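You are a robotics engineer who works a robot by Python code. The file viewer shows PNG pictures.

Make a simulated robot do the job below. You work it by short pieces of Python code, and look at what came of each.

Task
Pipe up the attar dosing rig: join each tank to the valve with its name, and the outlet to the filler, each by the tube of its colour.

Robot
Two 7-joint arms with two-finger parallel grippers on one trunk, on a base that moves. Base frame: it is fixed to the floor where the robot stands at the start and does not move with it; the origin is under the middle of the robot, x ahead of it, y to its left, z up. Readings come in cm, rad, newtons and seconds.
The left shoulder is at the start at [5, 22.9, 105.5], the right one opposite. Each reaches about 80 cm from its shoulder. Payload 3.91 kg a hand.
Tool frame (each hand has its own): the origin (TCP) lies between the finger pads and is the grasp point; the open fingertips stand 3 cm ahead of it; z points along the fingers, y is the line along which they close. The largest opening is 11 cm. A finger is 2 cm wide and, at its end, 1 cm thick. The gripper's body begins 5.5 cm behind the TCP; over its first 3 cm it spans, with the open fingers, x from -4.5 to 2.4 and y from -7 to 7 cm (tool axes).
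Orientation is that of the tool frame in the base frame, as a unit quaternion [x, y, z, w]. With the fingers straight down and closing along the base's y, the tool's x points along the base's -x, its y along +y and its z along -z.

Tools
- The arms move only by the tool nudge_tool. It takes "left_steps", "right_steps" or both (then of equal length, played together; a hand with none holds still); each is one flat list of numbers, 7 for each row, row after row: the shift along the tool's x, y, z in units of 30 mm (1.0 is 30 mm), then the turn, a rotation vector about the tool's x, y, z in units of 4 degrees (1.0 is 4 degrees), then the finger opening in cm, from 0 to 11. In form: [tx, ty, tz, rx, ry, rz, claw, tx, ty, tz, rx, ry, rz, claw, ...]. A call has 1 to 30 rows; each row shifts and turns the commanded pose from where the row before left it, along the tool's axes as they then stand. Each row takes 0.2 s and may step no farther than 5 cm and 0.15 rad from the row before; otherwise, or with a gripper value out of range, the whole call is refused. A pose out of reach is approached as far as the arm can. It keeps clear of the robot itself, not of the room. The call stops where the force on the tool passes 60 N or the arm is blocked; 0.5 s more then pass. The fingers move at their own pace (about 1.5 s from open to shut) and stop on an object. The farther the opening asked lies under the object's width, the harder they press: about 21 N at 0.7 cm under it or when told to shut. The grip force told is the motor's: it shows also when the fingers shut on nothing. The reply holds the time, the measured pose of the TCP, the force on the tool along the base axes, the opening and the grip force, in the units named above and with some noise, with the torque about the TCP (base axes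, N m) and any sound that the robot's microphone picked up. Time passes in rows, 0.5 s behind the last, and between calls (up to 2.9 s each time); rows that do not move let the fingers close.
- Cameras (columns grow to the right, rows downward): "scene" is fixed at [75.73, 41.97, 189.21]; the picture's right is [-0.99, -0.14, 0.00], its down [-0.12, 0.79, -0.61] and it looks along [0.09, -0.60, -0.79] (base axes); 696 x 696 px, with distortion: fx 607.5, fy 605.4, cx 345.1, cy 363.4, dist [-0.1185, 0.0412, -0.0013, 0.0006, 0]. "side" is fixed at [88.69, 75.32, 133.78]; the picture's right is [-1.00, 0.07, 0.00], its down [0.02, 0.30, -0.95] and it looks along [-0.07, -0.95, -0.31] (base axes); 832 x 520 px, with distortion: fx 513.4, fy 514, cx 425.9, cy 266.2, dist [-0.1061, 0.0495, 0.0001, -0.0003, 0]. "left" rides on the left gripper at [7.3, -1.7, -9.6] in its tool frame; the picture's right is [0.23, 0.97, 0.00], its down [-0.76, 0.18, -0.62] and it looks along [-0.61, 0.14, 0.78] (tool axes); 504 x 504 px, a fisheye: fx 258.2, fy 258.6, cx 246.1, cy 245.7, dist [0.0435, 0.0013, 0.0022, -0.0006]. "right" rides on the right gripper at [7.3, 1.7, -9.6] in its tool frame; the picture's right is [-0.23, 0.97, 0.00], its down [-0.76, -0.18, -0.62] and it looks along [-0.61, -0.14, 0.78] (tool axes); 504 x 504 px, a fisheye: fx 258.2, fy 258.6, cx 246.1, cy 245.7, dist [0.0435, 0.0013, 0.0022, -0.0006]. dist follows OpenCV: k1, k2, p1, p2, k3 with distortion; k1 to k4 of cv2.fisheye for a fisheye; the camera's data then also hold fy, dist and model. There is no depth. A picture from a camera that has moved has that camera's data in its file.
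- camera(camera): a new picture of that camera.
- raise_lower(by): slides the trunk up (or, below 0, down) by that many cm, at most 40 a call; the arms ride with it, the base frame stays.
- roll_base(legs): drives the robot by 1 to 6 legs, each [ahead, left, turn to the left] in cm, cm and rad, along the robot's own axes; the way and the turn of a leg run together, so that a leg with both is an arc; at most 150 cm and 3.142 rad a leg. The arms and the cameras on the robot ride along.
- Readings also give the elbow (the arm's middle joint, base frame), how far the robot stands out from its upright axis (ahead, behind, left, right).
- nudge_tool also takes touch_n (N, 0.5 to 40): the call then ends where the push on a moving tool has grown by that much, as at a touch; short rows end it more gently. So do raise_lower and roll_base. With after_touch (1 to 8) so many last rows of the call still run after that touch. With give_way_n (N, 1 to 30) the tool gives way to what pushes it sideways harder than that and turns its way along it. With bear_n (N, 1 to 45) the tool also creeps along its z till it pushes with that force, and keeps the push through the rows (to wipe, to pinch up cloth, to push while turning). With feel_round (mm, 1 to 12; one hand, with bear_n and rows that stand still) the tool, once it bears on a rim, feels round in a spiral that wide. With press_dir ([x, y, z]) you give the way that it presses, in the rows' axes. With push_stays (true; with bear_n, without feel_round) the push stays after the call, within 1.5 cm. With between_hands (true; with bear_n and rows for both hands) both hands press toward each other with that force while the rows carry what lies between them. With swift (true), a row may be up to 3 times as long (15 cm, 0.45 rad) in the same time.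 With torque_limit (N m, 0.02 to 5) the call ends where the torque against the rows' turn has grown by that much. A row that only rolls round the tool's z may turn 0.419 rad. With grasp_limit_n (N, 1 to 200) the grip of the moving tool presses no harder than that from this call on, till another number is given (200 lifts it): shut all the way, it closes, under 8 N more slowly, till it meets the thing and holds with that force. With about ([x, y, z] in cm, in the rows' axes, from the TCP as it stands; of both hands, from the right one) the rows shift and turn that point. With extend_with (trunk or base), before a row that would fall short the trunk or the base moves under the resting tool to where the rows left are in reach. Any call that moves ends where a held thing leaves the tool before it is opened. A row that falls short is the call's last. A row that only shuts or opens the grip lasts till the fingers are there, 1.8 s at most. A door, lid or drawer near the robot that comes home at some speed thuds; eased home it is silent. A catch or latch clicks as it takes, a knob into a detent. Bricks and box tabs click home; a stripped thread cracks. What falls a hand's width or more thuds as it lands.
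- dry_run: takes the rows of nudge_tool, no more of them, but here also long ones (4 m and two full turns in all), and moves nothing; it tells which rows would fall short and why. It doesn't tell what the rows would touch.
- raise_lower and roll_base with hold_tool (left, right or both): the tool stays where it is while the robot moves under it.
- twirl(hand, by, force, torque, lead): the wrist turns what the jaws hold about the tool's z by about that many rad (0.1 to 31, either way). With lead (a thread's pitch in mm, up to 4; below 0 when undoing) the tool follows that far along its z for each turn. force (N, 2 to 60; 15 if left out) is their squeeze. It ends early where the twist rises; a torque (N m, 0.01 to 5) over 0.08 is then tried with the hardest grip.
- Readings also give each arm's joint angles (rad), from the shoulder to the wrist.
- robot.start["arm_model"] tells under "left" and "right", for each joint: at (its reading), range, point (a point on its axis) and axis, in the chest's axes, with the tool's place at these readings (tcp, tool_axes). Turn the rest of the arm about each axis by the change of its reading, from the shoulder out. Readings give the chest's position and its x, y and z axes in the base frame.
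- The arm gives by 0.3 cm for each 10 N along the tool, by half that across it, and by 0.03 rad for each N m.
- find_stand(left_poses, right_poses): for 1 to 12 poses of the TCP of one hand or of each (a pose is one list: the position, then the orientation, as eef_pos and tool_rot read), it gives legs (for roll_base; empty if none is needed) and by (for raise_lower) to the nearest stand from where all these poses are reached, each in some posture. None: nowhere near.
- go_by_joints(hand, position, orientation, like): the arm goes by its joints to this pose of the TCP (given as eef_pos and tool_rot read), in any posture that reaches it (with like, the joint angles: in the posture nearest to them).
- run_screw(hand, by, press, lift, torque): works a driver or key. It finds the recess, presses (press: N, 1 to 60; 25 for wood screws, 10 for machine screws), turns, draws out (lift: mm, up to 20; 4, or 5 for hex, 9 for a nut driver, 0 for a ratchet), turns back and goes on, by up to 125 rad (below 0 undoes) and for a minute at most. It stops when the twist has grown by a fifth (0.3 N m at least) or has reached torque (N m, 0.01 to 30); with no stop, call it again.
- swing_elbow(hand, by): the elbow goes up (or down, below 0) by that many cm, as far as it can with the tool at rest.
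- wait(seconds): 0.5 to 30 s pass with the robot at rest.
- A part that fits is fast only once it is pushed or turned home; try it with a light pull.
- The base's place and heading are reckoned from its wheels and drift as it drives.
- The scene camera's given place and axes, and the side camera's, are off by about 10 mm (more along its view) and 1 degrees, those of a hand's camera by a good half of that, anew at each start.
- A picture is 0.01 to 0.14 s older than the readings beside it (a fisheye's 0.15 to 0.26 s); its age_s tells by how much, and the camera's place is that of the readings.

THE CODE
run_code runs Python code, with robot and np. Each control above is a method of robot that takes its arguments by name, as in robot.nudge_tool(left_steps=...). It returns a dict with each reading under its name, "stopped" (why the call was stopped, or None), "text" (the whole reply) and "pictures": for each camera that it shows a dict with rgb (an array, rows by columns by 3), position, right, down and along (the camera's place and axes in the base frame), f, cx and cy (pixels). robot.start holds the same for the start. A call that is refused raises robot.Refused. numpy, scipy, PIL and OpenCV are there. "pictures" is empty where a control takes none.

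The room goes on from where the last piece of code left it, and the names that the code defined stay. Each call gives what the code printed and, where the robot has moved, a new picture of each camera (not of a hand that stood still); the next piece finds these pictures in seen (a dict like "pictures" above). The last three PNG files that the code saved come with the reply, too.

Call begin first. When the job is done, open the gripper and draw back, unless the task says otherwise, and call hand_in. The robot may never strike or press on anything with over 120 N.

Request:
begin()

```text
The code runs in /workdir/runs/start0.
clock: 0.0
left_eef_pos: [42.42, 22.59, 108.38]
left_tool_rot: [-0.001, 1.0, 0.0, 0.0]
left_force: [1.1, 1.0, 1.3]
left_wrist_torque: [0.01, 0.01, -0.01]
left_gripper_width: 11.0
left_finger_force: 0.0
left_joint angles: [1.932, 0.808, -1.344, 1.695, -1.234, 2.011, -2.149]
left_elbow: [26.18, 44.07, 113.98]
right_eef_pos: [39.11, -14.51, 100.17]
right_tool_rot: [0.0, 1.0, 0.0, 0.001]
right_force: [0.2, -0.3, -0.2]
right_wrist_torque: [-0.02, 0.02, -0.02]
right_gripper_width: 10.98
right_finger_force: 0.1
right_joint angles: [1.562, 0.653, -1.094, 1.946, -1.393, 2.011, -1.81]
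right_elbow: [30.47, -39.99, 106.21]
trunk travel left (down, up): [-27.5, 22.8]
robot x, y, heading: [-0.14, 0.2, 0.003]
stands out: [47.2, 29.5, 50.8, 47.2]
chest position: [-0.07, 0.01, 105.55]
chest axes: [[1.0, 0.0, 0.0], [0.0, 1.0, 0.0], [0.0, 0.0, 1.0]]
at 0 s; pictures: scene, right, left, side
```

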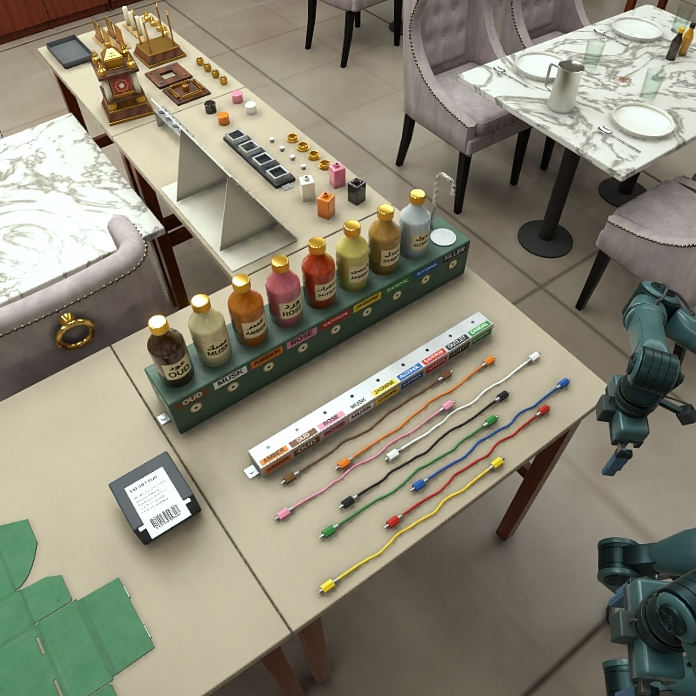

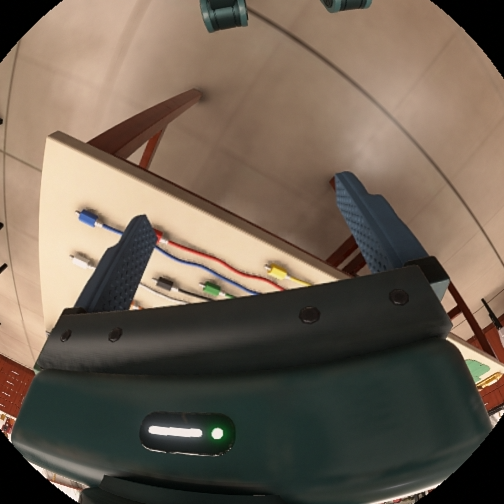

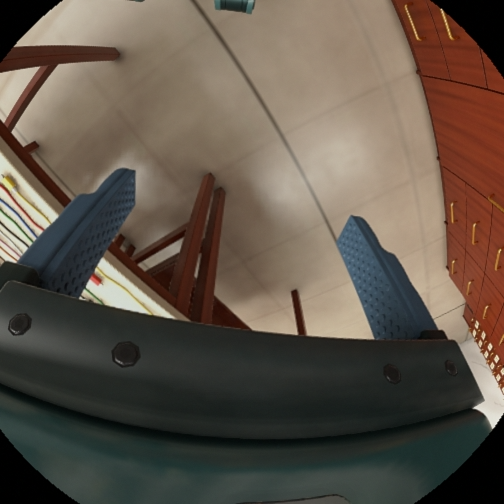

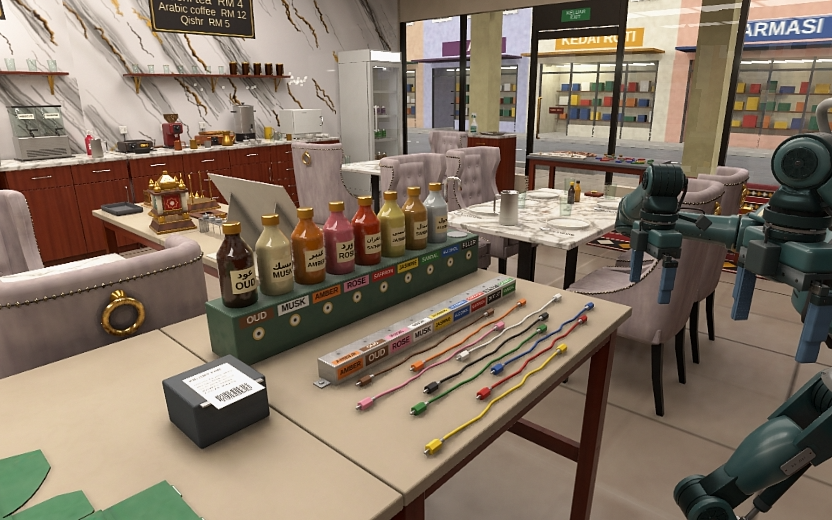

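```python
import cv2, time
from PIL import Image
print(robot.start.keys())
for k,v in robot.start['pictures'].items():
    print(k,{a:(b if a!='rgb' else b.shape) for a,b in v.items()})
print(robot.start['arm_model'])
def crop(p,x0,y0,x1,y1,s,name):
    im=Image.fromarray(p['rgb'][y0:y1,x0:x1]).resize((int((x1-x0)*s),int((y1-y0)*s)),Image.LANCZOS); im.save(name)
P0=robot.start['pictures']
crop(P0['scene'],130,170,600,620,2.6,'a.png')
crop(P0['side'],190,170,640,470,2.8,'b.png')
```

```text
dict_keys(['stopped', 'text', 'clock', 'left_eef_pos', 'left_tool_rot', 'left_force', 'left_wrist_torque', 'left_gripper_width', 'left_finger_force', 'left_joint angles', 'left_elbow', 'right_eef_pos', 'right_tool_rot', 'right_force', 'right_wrist_torque', 'right_gripper_width', 'right_finger_force', 'right_joint angles', 'right_elbow', 'trunk travel left (down, up)', 'robot x, y, heading', 'stands out', 'chest position', 'chest axes', 'pictures', 'arm_model'])
scene {'position': array([ 75.73,  41.97, 189.21]), 'right': array([-0.9894, -0.145 ,  0.    ]), 'down': array([-0.1152,  0.786 , -0.6074]), 'along': array([ 0.0881, -0.601 , -0.7944]), 'f': 607.5, 'cx': 345.1, 'cy': 363.4, 'fy': 605.4, 'dist': array([-0.1185,  0.0412, -0.0013,  0.0006,  0.    ]), 'model': 'radial', 'age_s': 0.036, 'rgb': (696, 696, 3)}
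right {'position': array([ 31.71, -12.93, 109.99]), 'right': array([ 2.259e-01,  9.742e-01, -8.000e-04]), 'down': array([ 0.7621, -0.1762,  0.6231]), 'along': array([ 0.6069, -0.1413, -0.7821]), 'f': 258.2, 'cx': 246.1, 'cy': 245.7, 'fy': 258.6, 'dist': array([ 0.0435,  0.0013,  0.0022, -0.0006]), 'model': 'fisheye', 'age_s': 0.215, 'rgb': (504, 504, 3)}
left {'position': array([ 35.26,  20.85, 117.94]), 'right': array([-2.278e-01,  9.737e-01,  1.000e-04]), 'down': array([0.7612, 0.178 , 0.6238]), 'along': array([ 0.6074,  0.1422, -0.7817]), 'f': 258.2, 'cx': 246.1, 'cy': 245.7, 'fy': 258.6, 'dist': array([ 0.0435,  0.0013,  0.0022, -0.0006]), 'model': 'fisheye', 'age_s': 0.18, 'rgb': (504, 504, 3)}
side {'position': array([ 88.69,  75.32, 133.78]), 'right': array([-0.9976,  0.0694,  0.    ]), 'down': array([ 0.0212,  0.3046, -0.9523]), 'along': array([-0.0661, -0.95  , -0.3053]), 'f': 513.4, 'cx': 425.9, 'cy': 266.2, 'fy': 514.0, 'dist': array([-1.061e-01,  4.950e-02,  1.000e-04, -3.000e-04,  0.000e+00]), 'model': 'radial', 'age_s': 0.051, 'rgb': (520, 832, 3)}
{'left': {'at': [1.93225, 0.80861, -1.34425, 1.69524, -1.23342, 2.00992, -2.1492], 'range': [[-1.15192, 2.96706], [-0.40143, 2.56563], [-2.56563, 2.56563], [0.03491, 2.51327], [-2.86234, 2.86234], [-2.00713, 2.00713], [-3.00197, 3.00197]], 'point': [[5.0, 16.46, 0.0], [5.0, 22.9, 0.0], [11.01, 29.63, 2.27], [26.18, 43.98, 8.49], [32.36, 37.98, 13.17], [42.46, 22.53, 21.85], [42.46, 22.52, 16.35]], 'axis': [[0.0, -1.0, 0.0], [-0.3537, 0.0, 0.9354], [-0.6458, -0.7234, -0.2442], [0.4966, -0.1551, -0.854], [-0.4953, 0.7574, -0.4255], [0.837, 0.5472, -0.0002], [-0.0001, 0.0004, 1.0]], 'slides': [False, False, False, False, False, False, False], 'tcp': [42.46, 22.52, 2.85], 'tool_axes': [[-1.0, -0.0006, -0.0001], [-0.0006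, 1.0, -0.0004], [0.0001, -0.0004, -1.0]]}, 'right': {'at': [1.56224, 0.65345, -1.09397, 1.94639, -1.3926, 2.00992, -1.81043], 'range': [[-1.15192, 2.96706], [-0.40143, 2.56563], [-2.56563, 2.56563], [0.03491, 2.51327], [-2.86234, 2.86234], [-2.00713, 2.00713], [-3.00197, 3.00197]], 'point': [[5.0, -16.46, 0.0], [5.0, -22.9, 0.0], [12.38, -28.55, -0.06], [30.7, -40.33, 0.7], [34.64, -32.51, 5.1], [39.02, -14.57, 13.78], [39.02, -14.57, 8.28]], 'axis': [[0.0, -1.0, 0.0], [-0.0085, 0.0, -1.0], [0.794, -0.6079, -0.0067], [-0.2715, -0.3645, 0.8908], [0.2148, 0.8793, 0.4252], [-0.9715, 0.2372, 0.0001], [-0.0001, 0.0001, -1.0]], 'slides': [False, False, False, False, False, False, False], 'tcp': [39.02, -14.57, -5.22], 'tool_axes': [[-1.0, 0.0, 0.0001], [0.0, 1.0, 0.0001], [-0.0001, 0.0001, -1.0]]}}
at 0 s; pictures: a.png, b.png
```

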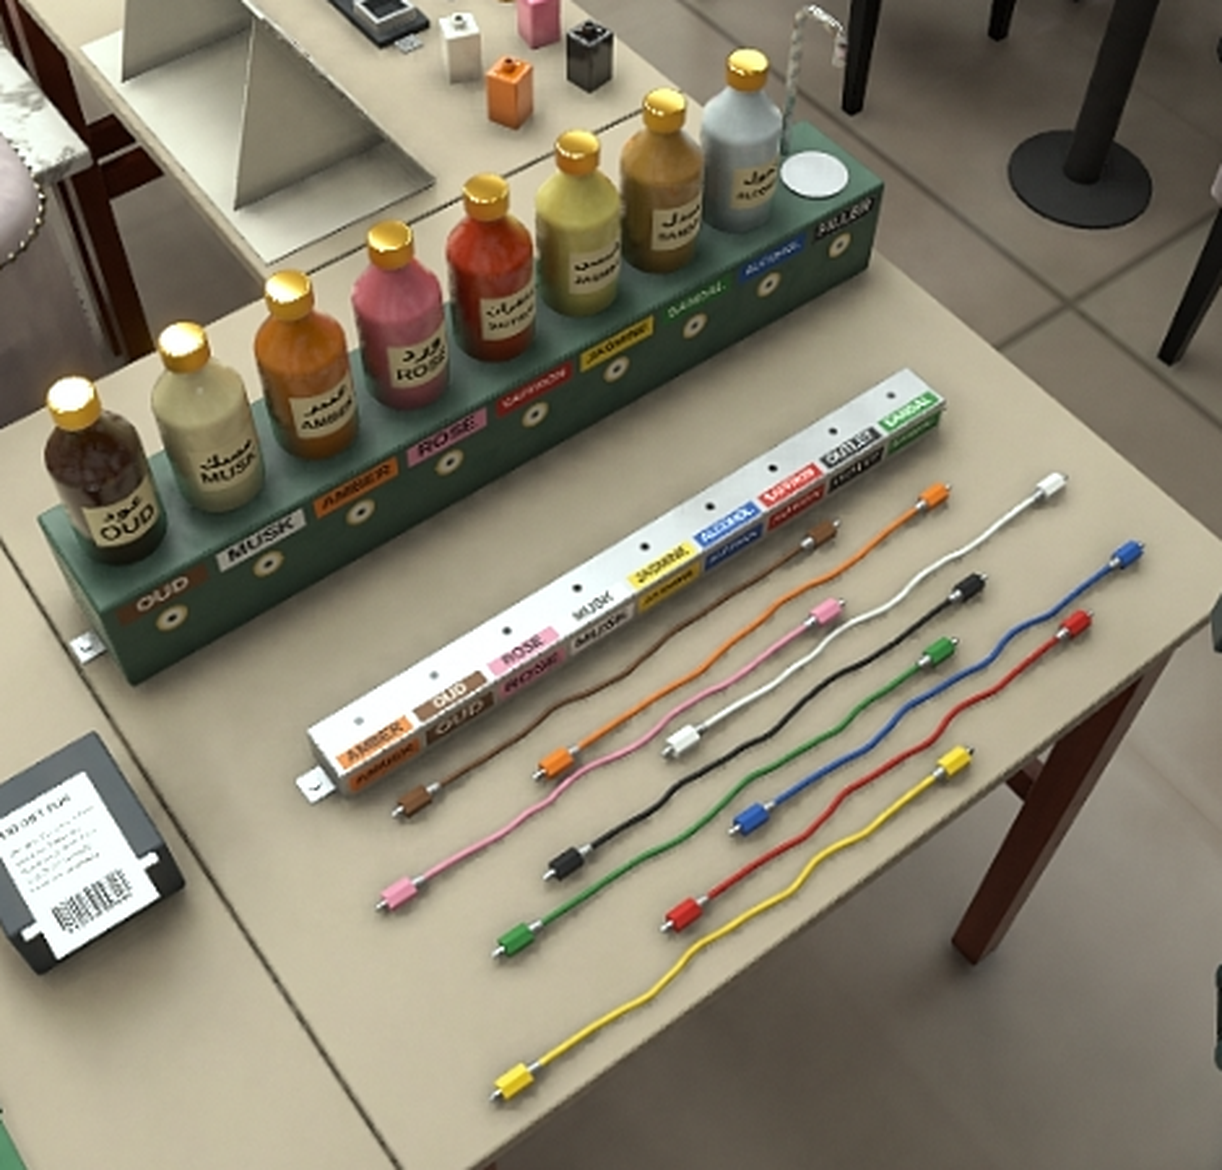

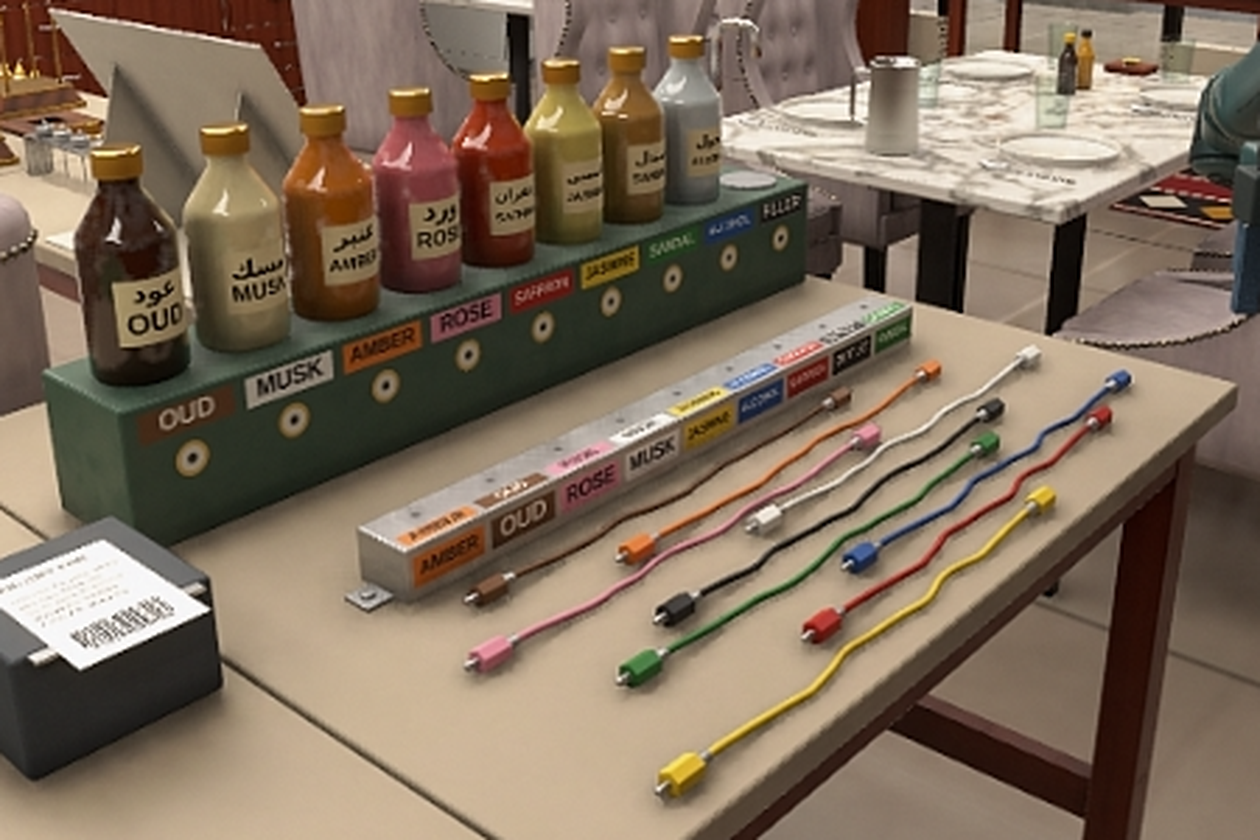

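```python
from scipy.spatial.transform import Rotation as R
from scipy.optimize import least_squares
np.set_printoptions(precision=2,suppress=True,linewidth=160)
def Kmat(p): return np.array([[p['f'],0,p['cx']],[0,p['fy'],p['cy']],[0,0,1.]])
def camR(p):
    M=np.array([p['right'],p['down'],p['along']],float).T
    u,s,vt=np.linalg.svd(M); return u@vt
def undist(p,uv):
    uv=np.asarray(uv,float).reshape(-1,1,2)
    if p['model']=='fisheye':
        x=(uv[:,0,0]-p['cx'])/p['f']; y=(uv[:,0,1]-p['cy'])/p['fy']
        td=np.hypot(x,y); t=td.copy(); k=p['dist']
        for i in range(15):
            t=td/(1+k[0]*t**2+k[1]*t**4+k[2]*t**6+k[3]*t**8)
        s=np.sin(t)/np.maximum(td,1e-9)
        return np.c_[x*s,y*s,np.cos(t)]
    n=cv2.undistortPointsIter(uv,Kmat(p),np.array(p['dist'],float),None,None,(3,50,1e-9))[:,0]
    d=np.c_[n,np.ones(len(n))]; return d/np.linalg.norm(d,axis=1)[:,None]
def projc(p,Xc):
    Xc=np.asarray(Xc,float).reshape(-1,3)
    if p['model']=='fisheye':
        r=np.hypot(Xc[:,0],Xc[:,1]); t=np.arctan2(r,Xc[:,2]); k=p['dist']
        td=t*(1+k[0]*t**2+k[1]*t**4+k[2]*t**6+k[3]*t**8)/np.maximum(r,1e-9)
        return np.c_[Xc[:,0]*td*p['f']+p['cx'],Xc[:,1]*td*p['fy']+p['cy']]
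    x=Xc[:,0]/Xc[:,2]; y=Xc[:,1]/Xc[:,2]; r2=x*x+y*y; k1,k2,p1,p2,k3=p['dist']
    c=1+k1*r2+k2*r2**2+k3*r2**3
    xd=x*c+2*p1*x*y+p2*(r2+2*x*x); yd=y*c+p1*(r2+2*y*y)+2*p2*x*y
    return np.c_[xd*p['f']+p['cx'],yd*p['fy']+p['cy']]
def ray(p,uv): return undist(p,uv)@camR(p).T
def proj(p,X): return projc(p,(np.asarray(X,float).reshape(-1,3)-p['position'])@camR(p))
def onz(p,uv,z):
    d=ray(p,uv); o=np.array(p['position']); return o+d*((z-o[2])/d[:,2])[:,None]
def tri(obs):
    A=np.zeros((3,3));b=np.zeros(3)
    for p,uv in obs:
        d=ray(p,uv)[0]; M=np.eye(3)-np.outer(d,d); A+=M; b+=M@p['position']
    X=np.linalg.solve(A,b)
    return X,[np.linalg.norm(proj(p,X)[0]-uv) for p,uv in obs]
sa=lambda u,v:(130+(u+.5)/2.6-.5,170+(v+.5)/2.6-.5)
sb=lambda u,v:(190+(u+.5)/2.8-.5,170+(v+.5)/2.8-.5)
pts={'T_oud':((172,617),(192,458)),'T_musk':((267,563),(293,420)),'T_amber':((360,512),(385,386)),'T_rose':((449,462),(467,355)),'T_saf':((534,414),(542,327)),'T_jas':((616,368),(610,301)),'T_san':((693,325),(672,278)),'T_alc':((769,284),(728,257)),'T_fil':((840,244),(781,238)),
'V_amber':((359,721),(416,514)),'V_sandal':((891,395),(864,304)),
'yelL':((513,1081),(682,774)),'yelR':((955,762),(1041,500)),'pinkL':((398,893),(491,654)),'blueR':((1128,554),(1117,381)),'whiteR':((1051,487),(1027,357)),'brownL':((413,801),(488,589)),
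'corner':((1222,612),(1237,385)),'boxtopL':((103,614),(112,415)),'boxbotL':((133,685),(122,555)),'boxtopR':((884,183),(806,183)),'boxbotR':((866,268),(804,279)),'capOud':((73,395),(116,149)),'capAlc':((748,62),(685,38))}
W={}
for k,(a,b) in pts.items():
    X,e=tri([(P0['scene'],sa(*a)),(P0['side'],sb(*b))]); W[k]=X; print(k,X,np.array(e))
```

```text
T_oud [114.63 -17.77  90.61] [3.46 3.47]
T_musk [108.6  -23.55  90.86] [2.91 2.81]
T_amber [102.47 -29.24  91.1 ] [2.56 2.4 ]
T_rose [ 96.46 -35.05  91.29] [2.38 2.17]
T_saf [ 90.44 -40.88  91.47] [2.04 1.81]
T_jas [ 84.42 -46.69  91.7 ] [1.92 1.65]
T_san [ 78.46 -52.39  91.89] [1.6  1.35]
T_alc [ 72.43 -58.23  92.  ] [1.92 1.58]
T_fil [ 66.38 -64.19  92.07] [1.55 1.25]
V_amber [ 98.81 -12.19  88.74] [1.88 1.9 ]
V_sandal [ 61.15 -48.23  90.36] [0.87 0.73]
yelL [83.26 10.95 84.62] [0.98 1.11]
yelR [ 54.72 -16.35  86.14] [0.95 0.89]
pinkL [93.7  -1.03 84.84] [0.65 0.7 ]
blueR [ 40.84 -37.25  86.54] [0.03 0.02]
whiteR [ 46.98 -43.33  86.61] [0.48 0.41]
brownL [94.09 -8.11 85.25] [1.07 1.1 ]
corner [ 33.87 -30.67  88.69] [3.71 3.22]
boxtopL [118.26 -14.33  95.39] [5.87 5.95]
boxbotL [118.83 -14.79  84.59] [6.51 6.84]
boxtopR [ 63.35 -67.28  97.01] [1.92 1.51]
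boxbotR [ 63.32 -67.29  86.59] [1.51 1.24]
capOud [118.14 -20.63 112.14] [4.97 4.58]
capAlc [ 76.45 -61.14 113.03] [2.44 1.86]
at 0 s; pictures: none, as the robot has not moved
```

```python
r=robot.raise_lower(by=18)
print(r['text'])
for uv in [(225,28),(345,8)]:
    print(onz(P0['right'],uv,2))
print(onz(P0['left'],(235,10),2))
```

```text
clock: 2.8
left_eef_pos: [42.56, 22.39, 126.29]
left_tool_rot: [-0.001, 1.0, 0.0, 0.0]
left_force: [0.5, 0.8, 0.5]
left_wrist_torque: [0.0, 0.02, 0.01]
left_gripper_width: 11.0
left_finger_force: 0.0
left_joint angles: [1.929, 0.81, -1.342, 1.696, -1.236, 2.009, -2.149]
left_elbow: [26.23, 44.11, 131.9]
right_eef_pos: [38.91, -14.61, 118.08]
right_tool_rot: [0.0, 1.0, 0.0, 0.0]
right_force: [-0.4, 0.8, 0.5]
right_wrist_torque: [0.0, 0.02, 0.02]
right_gripper_width: 10.98
right_finger_force: 0.2
right_joint angles: [1.56, 0.654, -1.094, 1.948, -1.395, 2.009, -1.81]
right_elbow: [30.58, -40.25, 123.98]
trunk travel left (down, up): [-45.5, 4.8]
robot x, y, heading: [-0.14, 0.2, 0.003]
stands out: [47.2, 29.5, 50.8, 47.2]
chest position: [0.04, 0.02, 123.46]
chest axes: [[1.0, 0.0, -0.0002], [0.0, 1.0, 0.0], [0.0002, 0.0, 1.0]]
[[ 14.5  -16.97   2.  ]]
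[[13.75 28.94  2.  ]]
[[12.51 11.11  2.  ]]
at 3 s; pictures: scene, right, left, side
```

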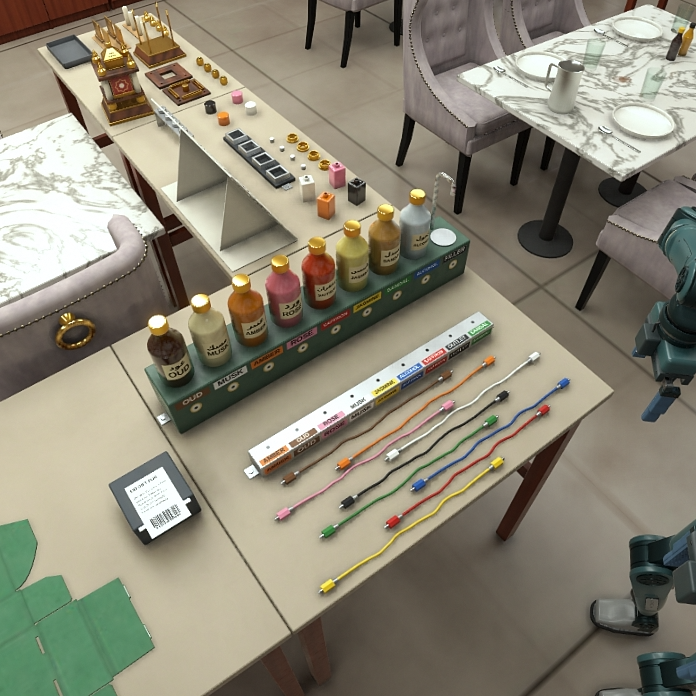

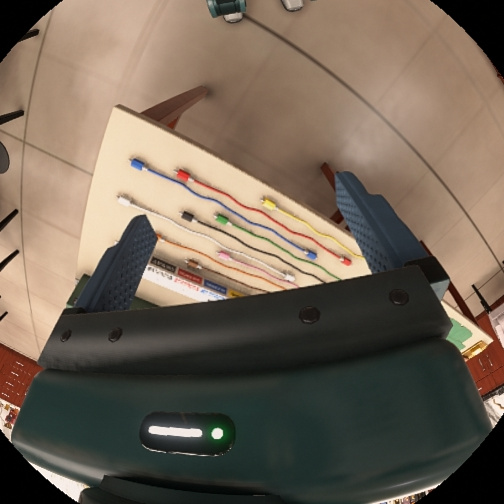

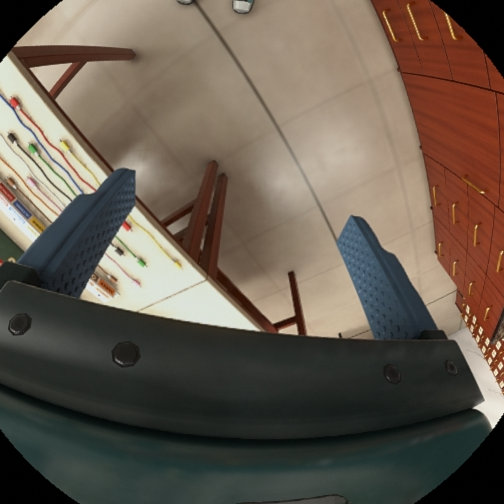

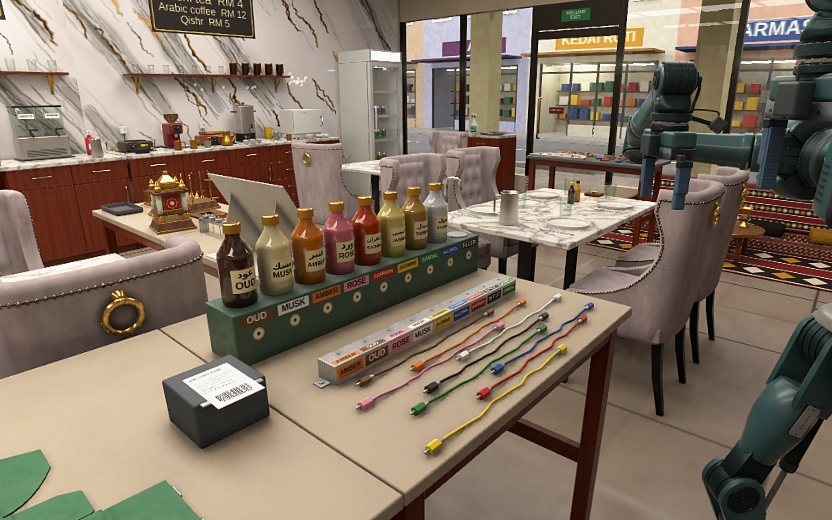

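```python
def show(r,keys=None):
    for k in (keys or ['stopped','clock','left_eef_pos','left_force','left_gripper_width','right_eef_pos','right_force','right_gripper_width','robot x, y, heading','chest position','stands out']):
        print(k,':',r[k])
d=W['T_oud']-W['T_fil']; hd=np.arctan2(d[1],d[0])-np.pi/2; print(hd,np.degrees(hd))
r=robot.roll_base(legs=[[0,0,float(hd)],[5,37,0]])
print(r['text'])
```

```text
-0.8048256536495239 -46.11311319797548
clock: 8.8
left_eef_pos: [76.31, 7.89, 126.47]
left_tool_rot: [0.389, 0.921, 0.0, 0.0]
left_force: [-0.9, -0.3, -0.1]
left_wrist_torque: [0.05, 0.03, 0.02]
left_gripper_width: 11.0
left_finger_force: 0.0
left_joint angles: [1.93, 0.808, -1.342, 1.695, -1.234, 2.011, -2.15]
left_elbow: [80.11, 34.48, 131.89]
right_eef_pos: [47.21, -15.52, 118.27]
right_tool_rot: [0.389, 0.921, 0.0, 0.0]
right_force: [-0.5, -0.7, 0.6]
right_wrist_torque: [-0.01, 0.01, -0.02]
right_gripper_width: 10.98
right_finger_force: 0.0
right_joint angles: [1.562, 0.653, -1.094, 1.946, -1.393, 2.011, -1.81]
right_elbow: [22.9, -27.25, 124.14]
trunk travel left (down, up): [-45.5, 4.8]
robot x, y, heading: [30.64, 22.72, -0.8]
stands out: [47.2, 29.5, 50.8, 47.2]
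chest position: [30.3, 22.59, 123.62]
chest axes: [[0.6967, -0.7174, 0.0003], [0.7174, 0.6967, 0.0], [-0.0003, 0.0002, 1.0]]
at 9 s; pictures: scene, right, left, side
```

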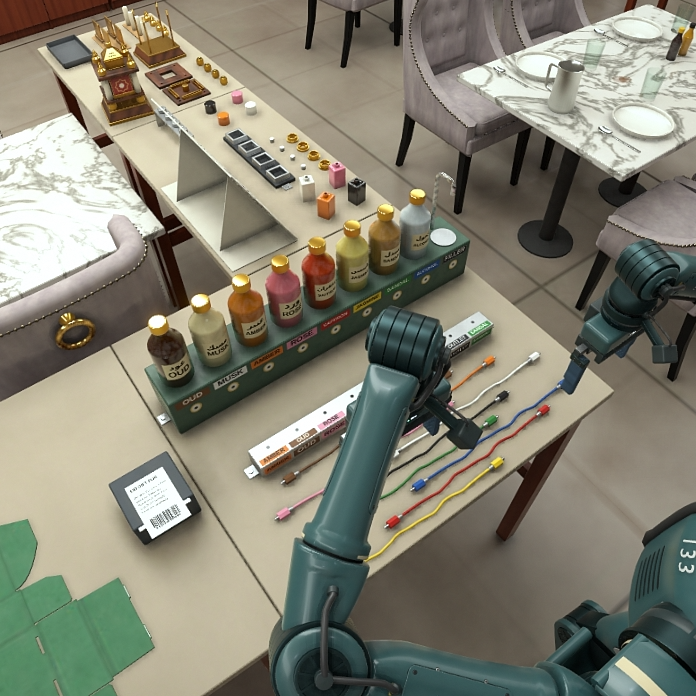

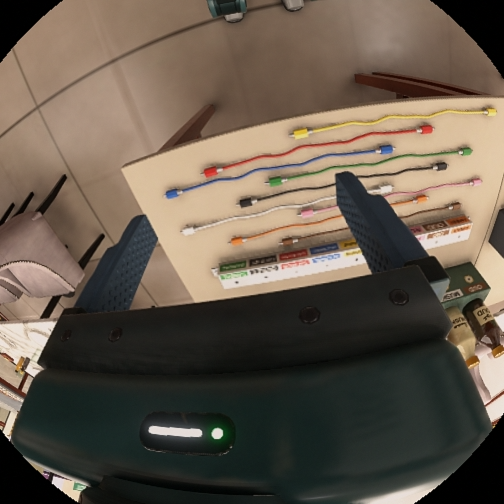

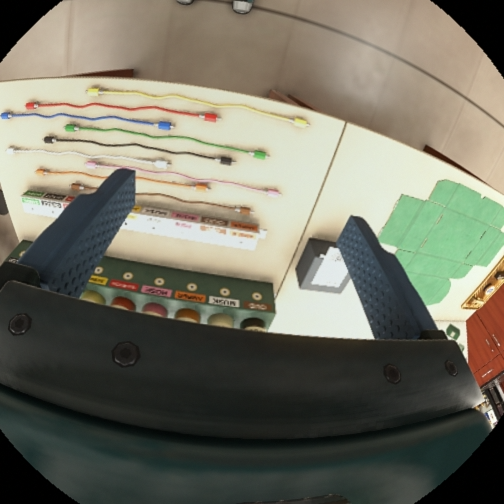

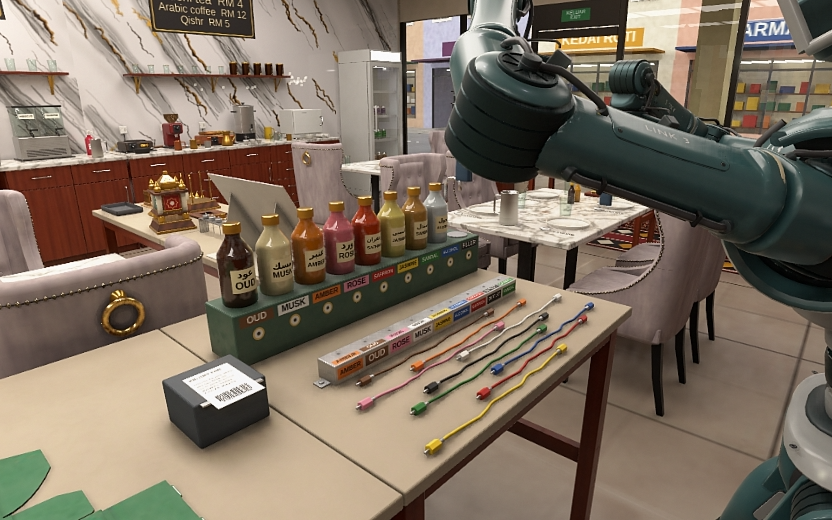

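```python
AM=robot.start['arm_model']
def rotm(a,t):
    K=np.array([[0,-a[2],a[1]],[a[2],0,-a[0]],[-a[1],a[0],0]]); return np.eye(3)+np.sin(t)*K+(1-np.cos(t))*K@K
ARM={}
for h in AM:
    m=AM[h]; ax=np.array(m['axis']); ax/=np.linalg.norm(ax,axis=1)[:,None]
    ARM[h]=dict(at=np.array(m['at']),lo=np.array(m['range'])[:,0],hi=np.array(m['range'])[:,1],pt=np.array(m['point']),ax=ax,tcp=np.array(m['tcp']),Rt=R.from_matrix(np.array(m['tool_axes']).T).as_matrix())
def fk(h,q,full=False):
    m=ARM[h]; Rm=np.eye(3); t=np.zeros(3); pts=[];axs=[]
    for i in range(7):
        pts.append(Rm@m['pt'][i]+t); axs.append(Rm@m['ax'][i])
        Ri=rotm(m['ax'][i],q[i]-m['at'][i]); ti=m['pt'][i]-Ri@m['pt'][i]
        t=Rm@ti+t; Rm=Rm@Ri
    p=Rm@m['tcp']+t; Ro=Rm@m['Rt']
    return (p,Ro,np.array(pts),np.array(axs)) if full else (p,Ro)
def ik(h,p,Ro,q0,it=60,cent=0.0):
    m=ARM[h]; q=np.array(q0,float); mid=(m['lo']+m['hi'])/2; half=(m['hi']-m['lo'])/2
    for k in range(it):
        pp,RR,pts,axs=fk(h,q,True)
        e=np.r_[(p-pp)/30,R.from_matrix(Ro@RR.T).as_rotvec()]
        J=np.r_[np.cross(axs,pp-pts).T/30,axs.T]
        if np.linalg.norm(e)<1e-4 and (cent==0 or k>it-10): break
        Ji=J.T@np.linalg.inv(J@J.T+1e-3*np.eye(6))
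        dq=Ji@e
        if cent and k<it-12:
            u=(q-mid)/half; g=-u**7/half
            dq+=(np.eye(7)-Ji@J)@g*cent
        n=np.abs(dq).max()
        if n>0.4: dq*=0.4/n
        q=np.clip(q+dq,m['lo'],m['hi'])
    pp,RR=fk(h,q); err=np.linalg.norm(np.r_[(p-pp)/30,R.from_matrix(Ro@RR.T).as_rotvec()])
    return q,err,np.minimum(q-m['lo'],m['hi']-q).min()
for h in ARM:
    p,Ro,pts,axs=fk(h,ARM[h]['at'],True); print(h,np.linalg.norm(pts[3]-pts[1]),np.linalg.norm(pts[5]-pts[3]))
    print(fk(h,np.zeros(7),True))
Rz=lambda a:R.from_euler('z',a).as_matrix()
RG=Rz(hd)   # rig axes in base frame
for k in W: print(k,W[k]@RG)
print(np.array(r['chest position'])@RG)
```

```text
left 31.06507524536195 30.06044743512644
(array([  4.99,  22.92, -79.99]), array([[-1.,  0.,  0.],
       [ 0.,  1., -0.],
       [-0., -0., -1.]]), array([[  5.  ,  16.46,   0.  ],
       [  5.  ,  22.9 ,   0.  ],
       [  5.  ,  22.9 ,  -9.3 ],
       [  7.  ,  22.91, -31.  ],
       [  5.  ,  22.9 , -40.6 ],
       [  5.  ,  22.91, -60.99],
       [  4.99,  22.91, -66.49]]), array([[ 0., -1.,  0.],
       [ 1.,  0.,  0.],
       [-0., -0.,  1.],
       [-0., -1., -0.],
       [-0., -0.,  1.],
       [-0., -1., -0.],
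       [-0.,  0.,  1.]]))
right 31.060986784067243 30.064703557494127
(array([  5.  , -22.89, -79.99]), array([[-1.,  0.,  0.],
       [ 0.,  1.,  0.],
       [-0.,  0., -1.]]), array([[  5.  , -16.46,   0.  ],
       [  5.  , -22.9 ,   0.  ],
       [  5.  , -22.9 ,  -9.29],
       [  7.01, -22.89, -31.  ],
       [  5.  , -22.89, -40.59],
       [  5.  , -22.89, -60.99],
       [  5.  , -22.89, -66.49]]), array([[ 0., -1.,  0.],
       [-1.,  0., -0.],
       [ 0.,  0., -1.],
       [-0., -1., -0.],
       [ 0.,  0., -1.],
       [-0., -1., -0.],
       [ 0.,  0., -1.]]))
T_oud [92.28 70.3  90.61]
T_musk [92.25 61.94 90.86]
T_amber [92.11 53.58 91.1 ]
T_rose [92.13 45.22 91.29]
T_saf [92.16 36.85 91.47]
T_jas [92.17 28.47 91.7 ]
T_san [92.15 20.23 91.89]
T_alc [92.18 11.83 92.  ]
T_fil [92.28  3.34 92.07]
V_amber [77.28 62.76 88.74]
V_sandal [77.15 10.64 90.36]
yelL [49.83 67.6  84.62]
yelR [49.72 28.1  86.14]
pinkL [65.7  66.82 84.84]
blueR [55.16  3.61 86.54]
whiteR [63.79  3.82 86.61]
brownL [71.07 62.19 85.25]
corner [45.58  3.15 88.69]
boxtopL [92.31 75.3  95.39]
boxbotL [93.04 75.38 84.59]
boxtopR [92.41 -0.98 97.01]
boxbotR [92.39 -1.01 86.59]
capOud [ 96.76  70.84 112.14]
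capAlc [ 97.06  12.71 113.03]
[  4.72  37.5  123.62]
at 9 s; pictures: none, as the robot has not moved
```

```python
F=np.array([1.,0,0]);L=np.array([0,1.,0]);Z=np.array([0,0,1.])
def toolR(a,n,al):
    z=np.cos(al)*a-np.sin(al)*n; x=np.sin(al)*a+np.cos(al)*n
    return np.array([x,np.cross(z,x),z]).T
rng=np.random.default_rng(0)
def elbowcircle(h,p,Ro,n=36):
    # all postures by swivel angle, numerically seeded
    sols=[]
    m=ARM[h]
    for i in range(n):
        q0=rng.uniform(m['lo'],m['hi'])*0.7; q0[0]=rng.uniform(0,1.8); q0[1]=rng.uniform(0,1.4); q0[3]=1.2
        q,e,mg=ik(h,p,Ro,q0,it=40,cent=0.3)
        if e<2e-3: sols.append((mg,q))
    sols.sort(key=lambda s:-s[0]); return sols
def feas(h,c,Ro,chest,n=6):
    p=np.array(c)-2.2*Ro[:,2]-chest
    s=elbowcircle(h,p,Ro,n)
    w=p-19*Ro[:,2]; sh=ARM[h]['pt'][1]
    return (round(np.linalg.norm(w-sh),1),)+((round(s[0][0],2),s[0][1]) if s else (None,))
al=np.radians(45)
chest=np.array([22,37,121.])
t0=time.time()
for h in ['left','right']:
    for l in [70.3,53.6,37,20,3.3]:
        print(h,'tank',l,feas(h,[91,l,91],toolR(F,Z,al),chest))
    for l in [62.8,37,10.6]:
        print(h,'valve',l,feas(h,[77,l,90],toolR(-Z,-F,al),chest))
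    for c in [(71,62,86),(50,67,86),(55,43,86)]:
        print(h,'pickL',c,feas(h,c,toolR(L,Z,al),chest))
    for c in [(71,23,86),(50,28,86),(55,3.6,86),(64,3.8,86)]:
        print(h,'pickR',c,feas(h,c,toolR(-L,Z,al),chest))
print(time.time()-t0)
```

```text
left tank 70.3 (np.float64(52.3), np.float64(0.62), array([ 1.23,  0.8 , -1.49,  1.22, -2.24,  0.66,  0.73]))
left tank 53.6 (np.float64(51.6), np.float64(0.61), array([ 0.92,  0.39, -0.93,  1.26,  0.39, -1.06, -2.39]))
left tank 37 (np.float64(56.1), np.float64(0.44), array([ 1.36,  0.04, -1.75,  0.94,  0.72, -0.93, -1.84]))
left tank 20 (np.float64(65.0), None)
left tank 3.3 (np.float64(76.4), None)
left valve 62.8 (np.float64(38.6), np.float64(0.56), array([ 0.21,  0.16, -0.02,  1.91,  0.12, -1.32,  0.07]))
left valve 37 (np.float64(44.8), np.float64(0.57), array([ 0.92,  0.23, -1.3 ,  1.63,  0.19, -1.44,  1.28]))
left valve 10.6 (np.float64(62.5), None)
left pickL (71, 62, 86) (np.float64(50.0), np.float64(0.33), array([ 1.55,  0.27, -2.23,  1.36,  1.35, -1.62, -0.41]))
left pickL (50, 67, 86) (np.float64(31.5), np.float64(0.16), array([-0.25, -0.23, -0.17,  2.19,  2.04,  1.85,  1.29]))
left pickL (55, 43, 86) (np.float64(46.9), np.float64(0.19), array([ 1.45, -0.14, -2.12,  1.52,  1.58, -1.82,  0.14]))
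left pickR (71, 23, 86) (np.float64(53.1), np.float64(0.55), array([ 1.15,  0.15, -1.58,  1.17, -1.38,  0.71, -0.82]))
left pickR (50, 28, 86) (np.float64(34.9), np.float64(0.45), array([ 0.89,  0.5 , -1.6 ,  2.06, -2.28,  0.76,  0.01]))
left pickR (55, 3.6, 86) (np.float64(53.8), np.float64(0.08), array([ 0.93, -0.32, -1.55,  1.12, -2.09,  0.73, -0.16]))
left pickR (64, 3.8, 86) (np.float64(58.8), None)
right tank 70.3 (np.float64(76.1), None)
right tank 53.6 (np.float64(64.7), None)
right tank 37 (np.float64(56.1), np.float64(0.44), array([ 1.2 ,  0.04, -1.43,  0.94,  0.49, -1.03, -2.  ]))
right tank 20 (np.float64(51.6), np.float64(0.91), array([ 1.31,  0.5 , -1.62,  1.26,  0.68, -0.86, -2.  ]))
right tank 3.3 (np.float64(52.4), np.float64(0.59), array([ 1.24,  0.8 , -1.52,  1.21,  0.91, -0.64, -2.42]))
right valve 62.8 (np.float64(62.1), None)
right valve 37 (np.float64(44.8), np.float64(0.55), array([ 0.84,  0.21, -1.21,  1.63,  0.13, -1.46,  1.2 ]))
right valve 10.6 (np.float64(38.7), np.float64(0.61), array([ 0.52,  0.86, -0.77,  1.9 ,  0.4 , -1.1 ,  0.86]))
right pickL (71, 62, 86) (np.float64(58.5), np.float64(0.16), array([ 1.09, -0.25, -1.45,  0.72, -1.46,  0.77, -0.88]))
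right pickL (50, 67, 86) (np.float64(48.6), np.float64(0.19), array([ 0.63, -0.22, -1.35,  1.43, -2.45,  0.98, -0.16]))
right pickL (55, 43, 86) (np.float64(37.1), np.float64(0.48), array([ 0.09,  0.08, -0.54,  1.97,  0.76, -1.51,  2.28]))
right pickR (71, 23, 86) (np.float64(53.9), np.float64(0.09), array([ 1.29,  0.07, -1.83,  1.11, -2.05,  1.91,  2.68]))
right pickR (50, 28, 86) (np.float64(42.0), np.float64(0.26), array([ 1.49, -0.11, -2.18,  1.76,  1.63, -1.74,  0.32]))
right pickR (55, 3.6, 86) (np.float64(34.7), np.float64(0.18), array([ 1.43,  0.78, -2.14,  2.07,  1.02, -1.83, -0.12]))
right pickR (64, 3.8, 86) (np.float64(42.3), np.float64(0.2), array([ 0.21, -0.2 ,  0.03,  1.74,  2.12,  1.79,  1.25]))
2.7736754417419434
at 9 s; pictures: none, as the robot has not moved
```

```python
r=robot.roll_base(legs=[[11,0,0]])
show(r)
print(np.array(r['chest position'])@RG)
```

```text
stopped : None
clock : 10.5
left_eef_pos : [84.07, -0.37, 126.36]
left_force : [0.2, 0.2, 0.2]
left_gripper_width : 11.0
right_eef_pos : [55.02, -23.77, 118.32]
right_force : [-0.1, 0.5, 1.2]
right_gripper_width : 10.98
robot x, y, heading : [38.58, 13.81, -0.801]
chest position : [38.28, 14.49, 123.48]
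stands out : [47.1, 29.5, 50.8, 47.2]
[ 16.09  37.63 123.48]
at 10 s; pictures: scene, right, left, side
```

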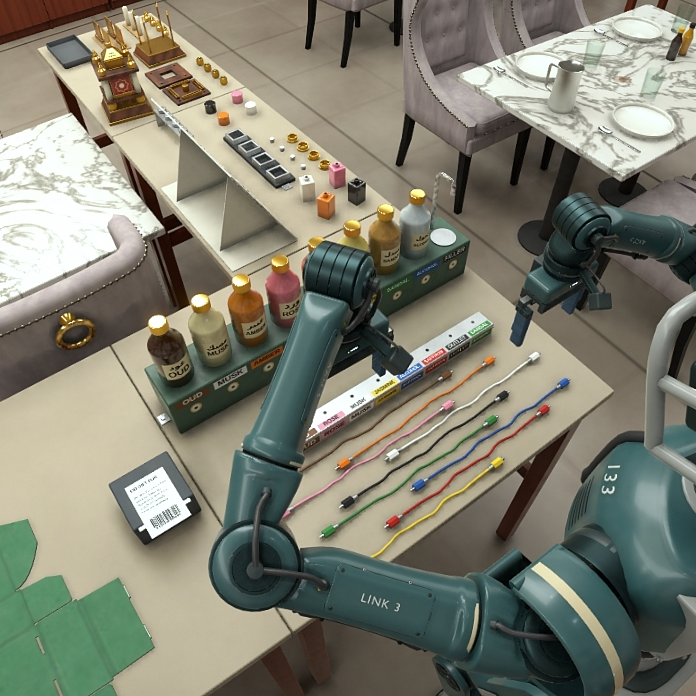

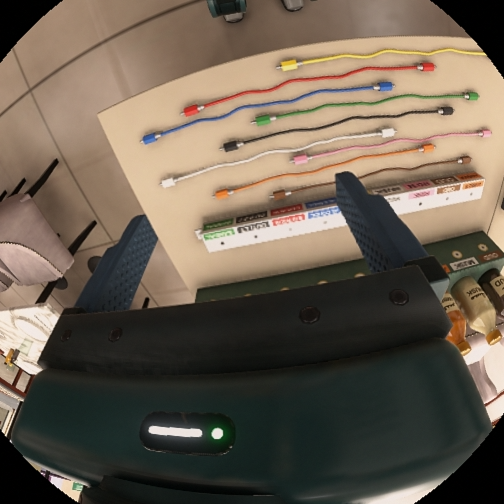

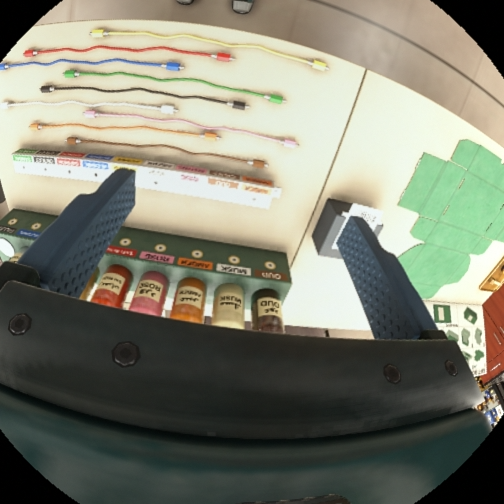

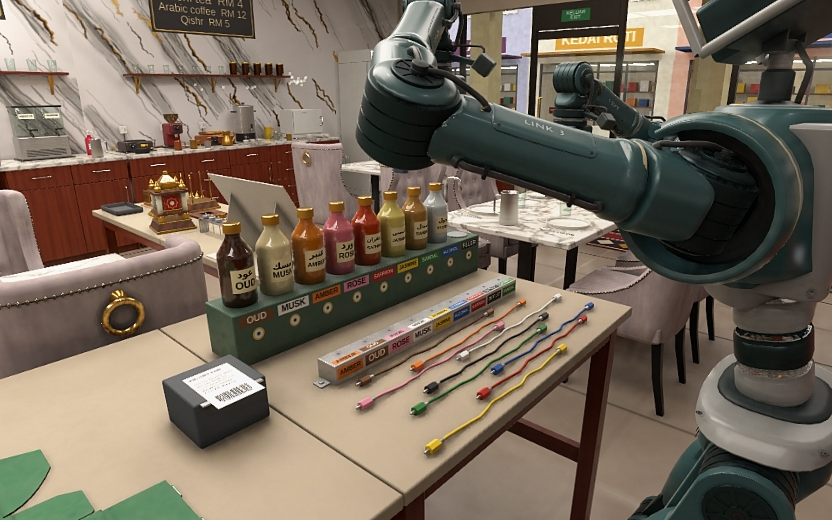

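```python
r=robot.roll_base(legs=[[6,0,0]])
show(r)
c=robot.camera(camera='left'); print(c.keys()); print(c['text'])
A=[]
for i in range(12):
    c=robot.wait(seconds=0.5)
    A.append(np.r_[c['left_eef_pos'],c['right_eef_pos'],c['chest position'],c['left_tool_rot'],c['left_force'],c['robot x, y, heading']])
A=np.array(A); np.set_printoptions(precision=3); print(A.mean(0)); print(A.std(0)); print(c['text'])
print(c['left_tool_rot'],c['left_eef_pos'])
```

```text
stopped : None
clock : 11.7
left_eef_pos : [88.35, -4.61, 126.36]
left_force : [-0.6, -1.2, 0.3]
left_gripper_width : 11.0
right_eef_pos : [59.31, -28.01, 118.2]
right_force : [0.0, 0.5, 0.3]
right_gripper_width : 10.98
robot x, y, heading : [42.81, 10.38, -0.794]
chest position : [42.62, 10.15, 123.48]
stands out : [47.3, 29.5, 50.8, 47.2]
dict_keys(['stopped', 'text', 'taken', 'pictures'])
taken
[ 88.321  -4.57  126.399  59.28  -27.99  118.24   42.59   10.18  123.48    0.39    0.921   0.      0.     -0.083   0.05   -0.033  42.83   10.36   -0.794]
[0.003 0.    0.003 0.    0.    0.    0.    0.    0.    0.    0.    0.    0.    0.486 0.584 0.295 0.    0.    0.   ]
clock: 17.9
left_eef_pos: [88.32, -4.57, 126.4]
left_tool_rot: [0.39, 0.921, 0.0, 0.0]
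left_force: [0.4, -0.6, 0.0]
left_mean force: [-0.02, -0.09, -0.07]
left_wrist_torque: [-0.02, -0.01, -0.04]
left_gripper_width: 11.0
left_finger_force: 0.0
left_joint angles: [1.93, 0.808, -1.342, 1.695, -1.234, 2.011, -2.149]
left_elbow: [92.56, 21.88, 131.99]
right_eef_pos: [59.28, -27.99, 118.24]
right_tool_rot: [0.389, 0.921, 0.0, 0.0]
right_force: [-0.6, 0.0, -0.2]
right_mean force: [0.05, -0.17, 0.43]
right_wrist_torque: [0.01, -0.01, 0.03]
right_gripper_width: 10.98
right_finger_force: 0.1
right_joint angles: [1.562, 0.653, -1.094, 1.946, -1.393, 2.011, -1.81]
right_elbow: [34.81, -40.21, 124.19]
trunk travel left (down, up): [-45.5, 4.8]
robot x, y, heading: [42.83, 10.36, -0.794]
stands out: [47.2, 29.5, 50.8, 47.2]
chest position: [42.59, 10.18, 123.48]
chest axes: [[0.6956, -0.7185, 0.0], [0.7185, 0.6956, 0.0], [0.0, 0.0, 1.0]]
[0.39, 0.921, 0.0, 0.0] [88.32, -4.57, 126.4]
at 18 s; pictures: scene, right, left, side
```

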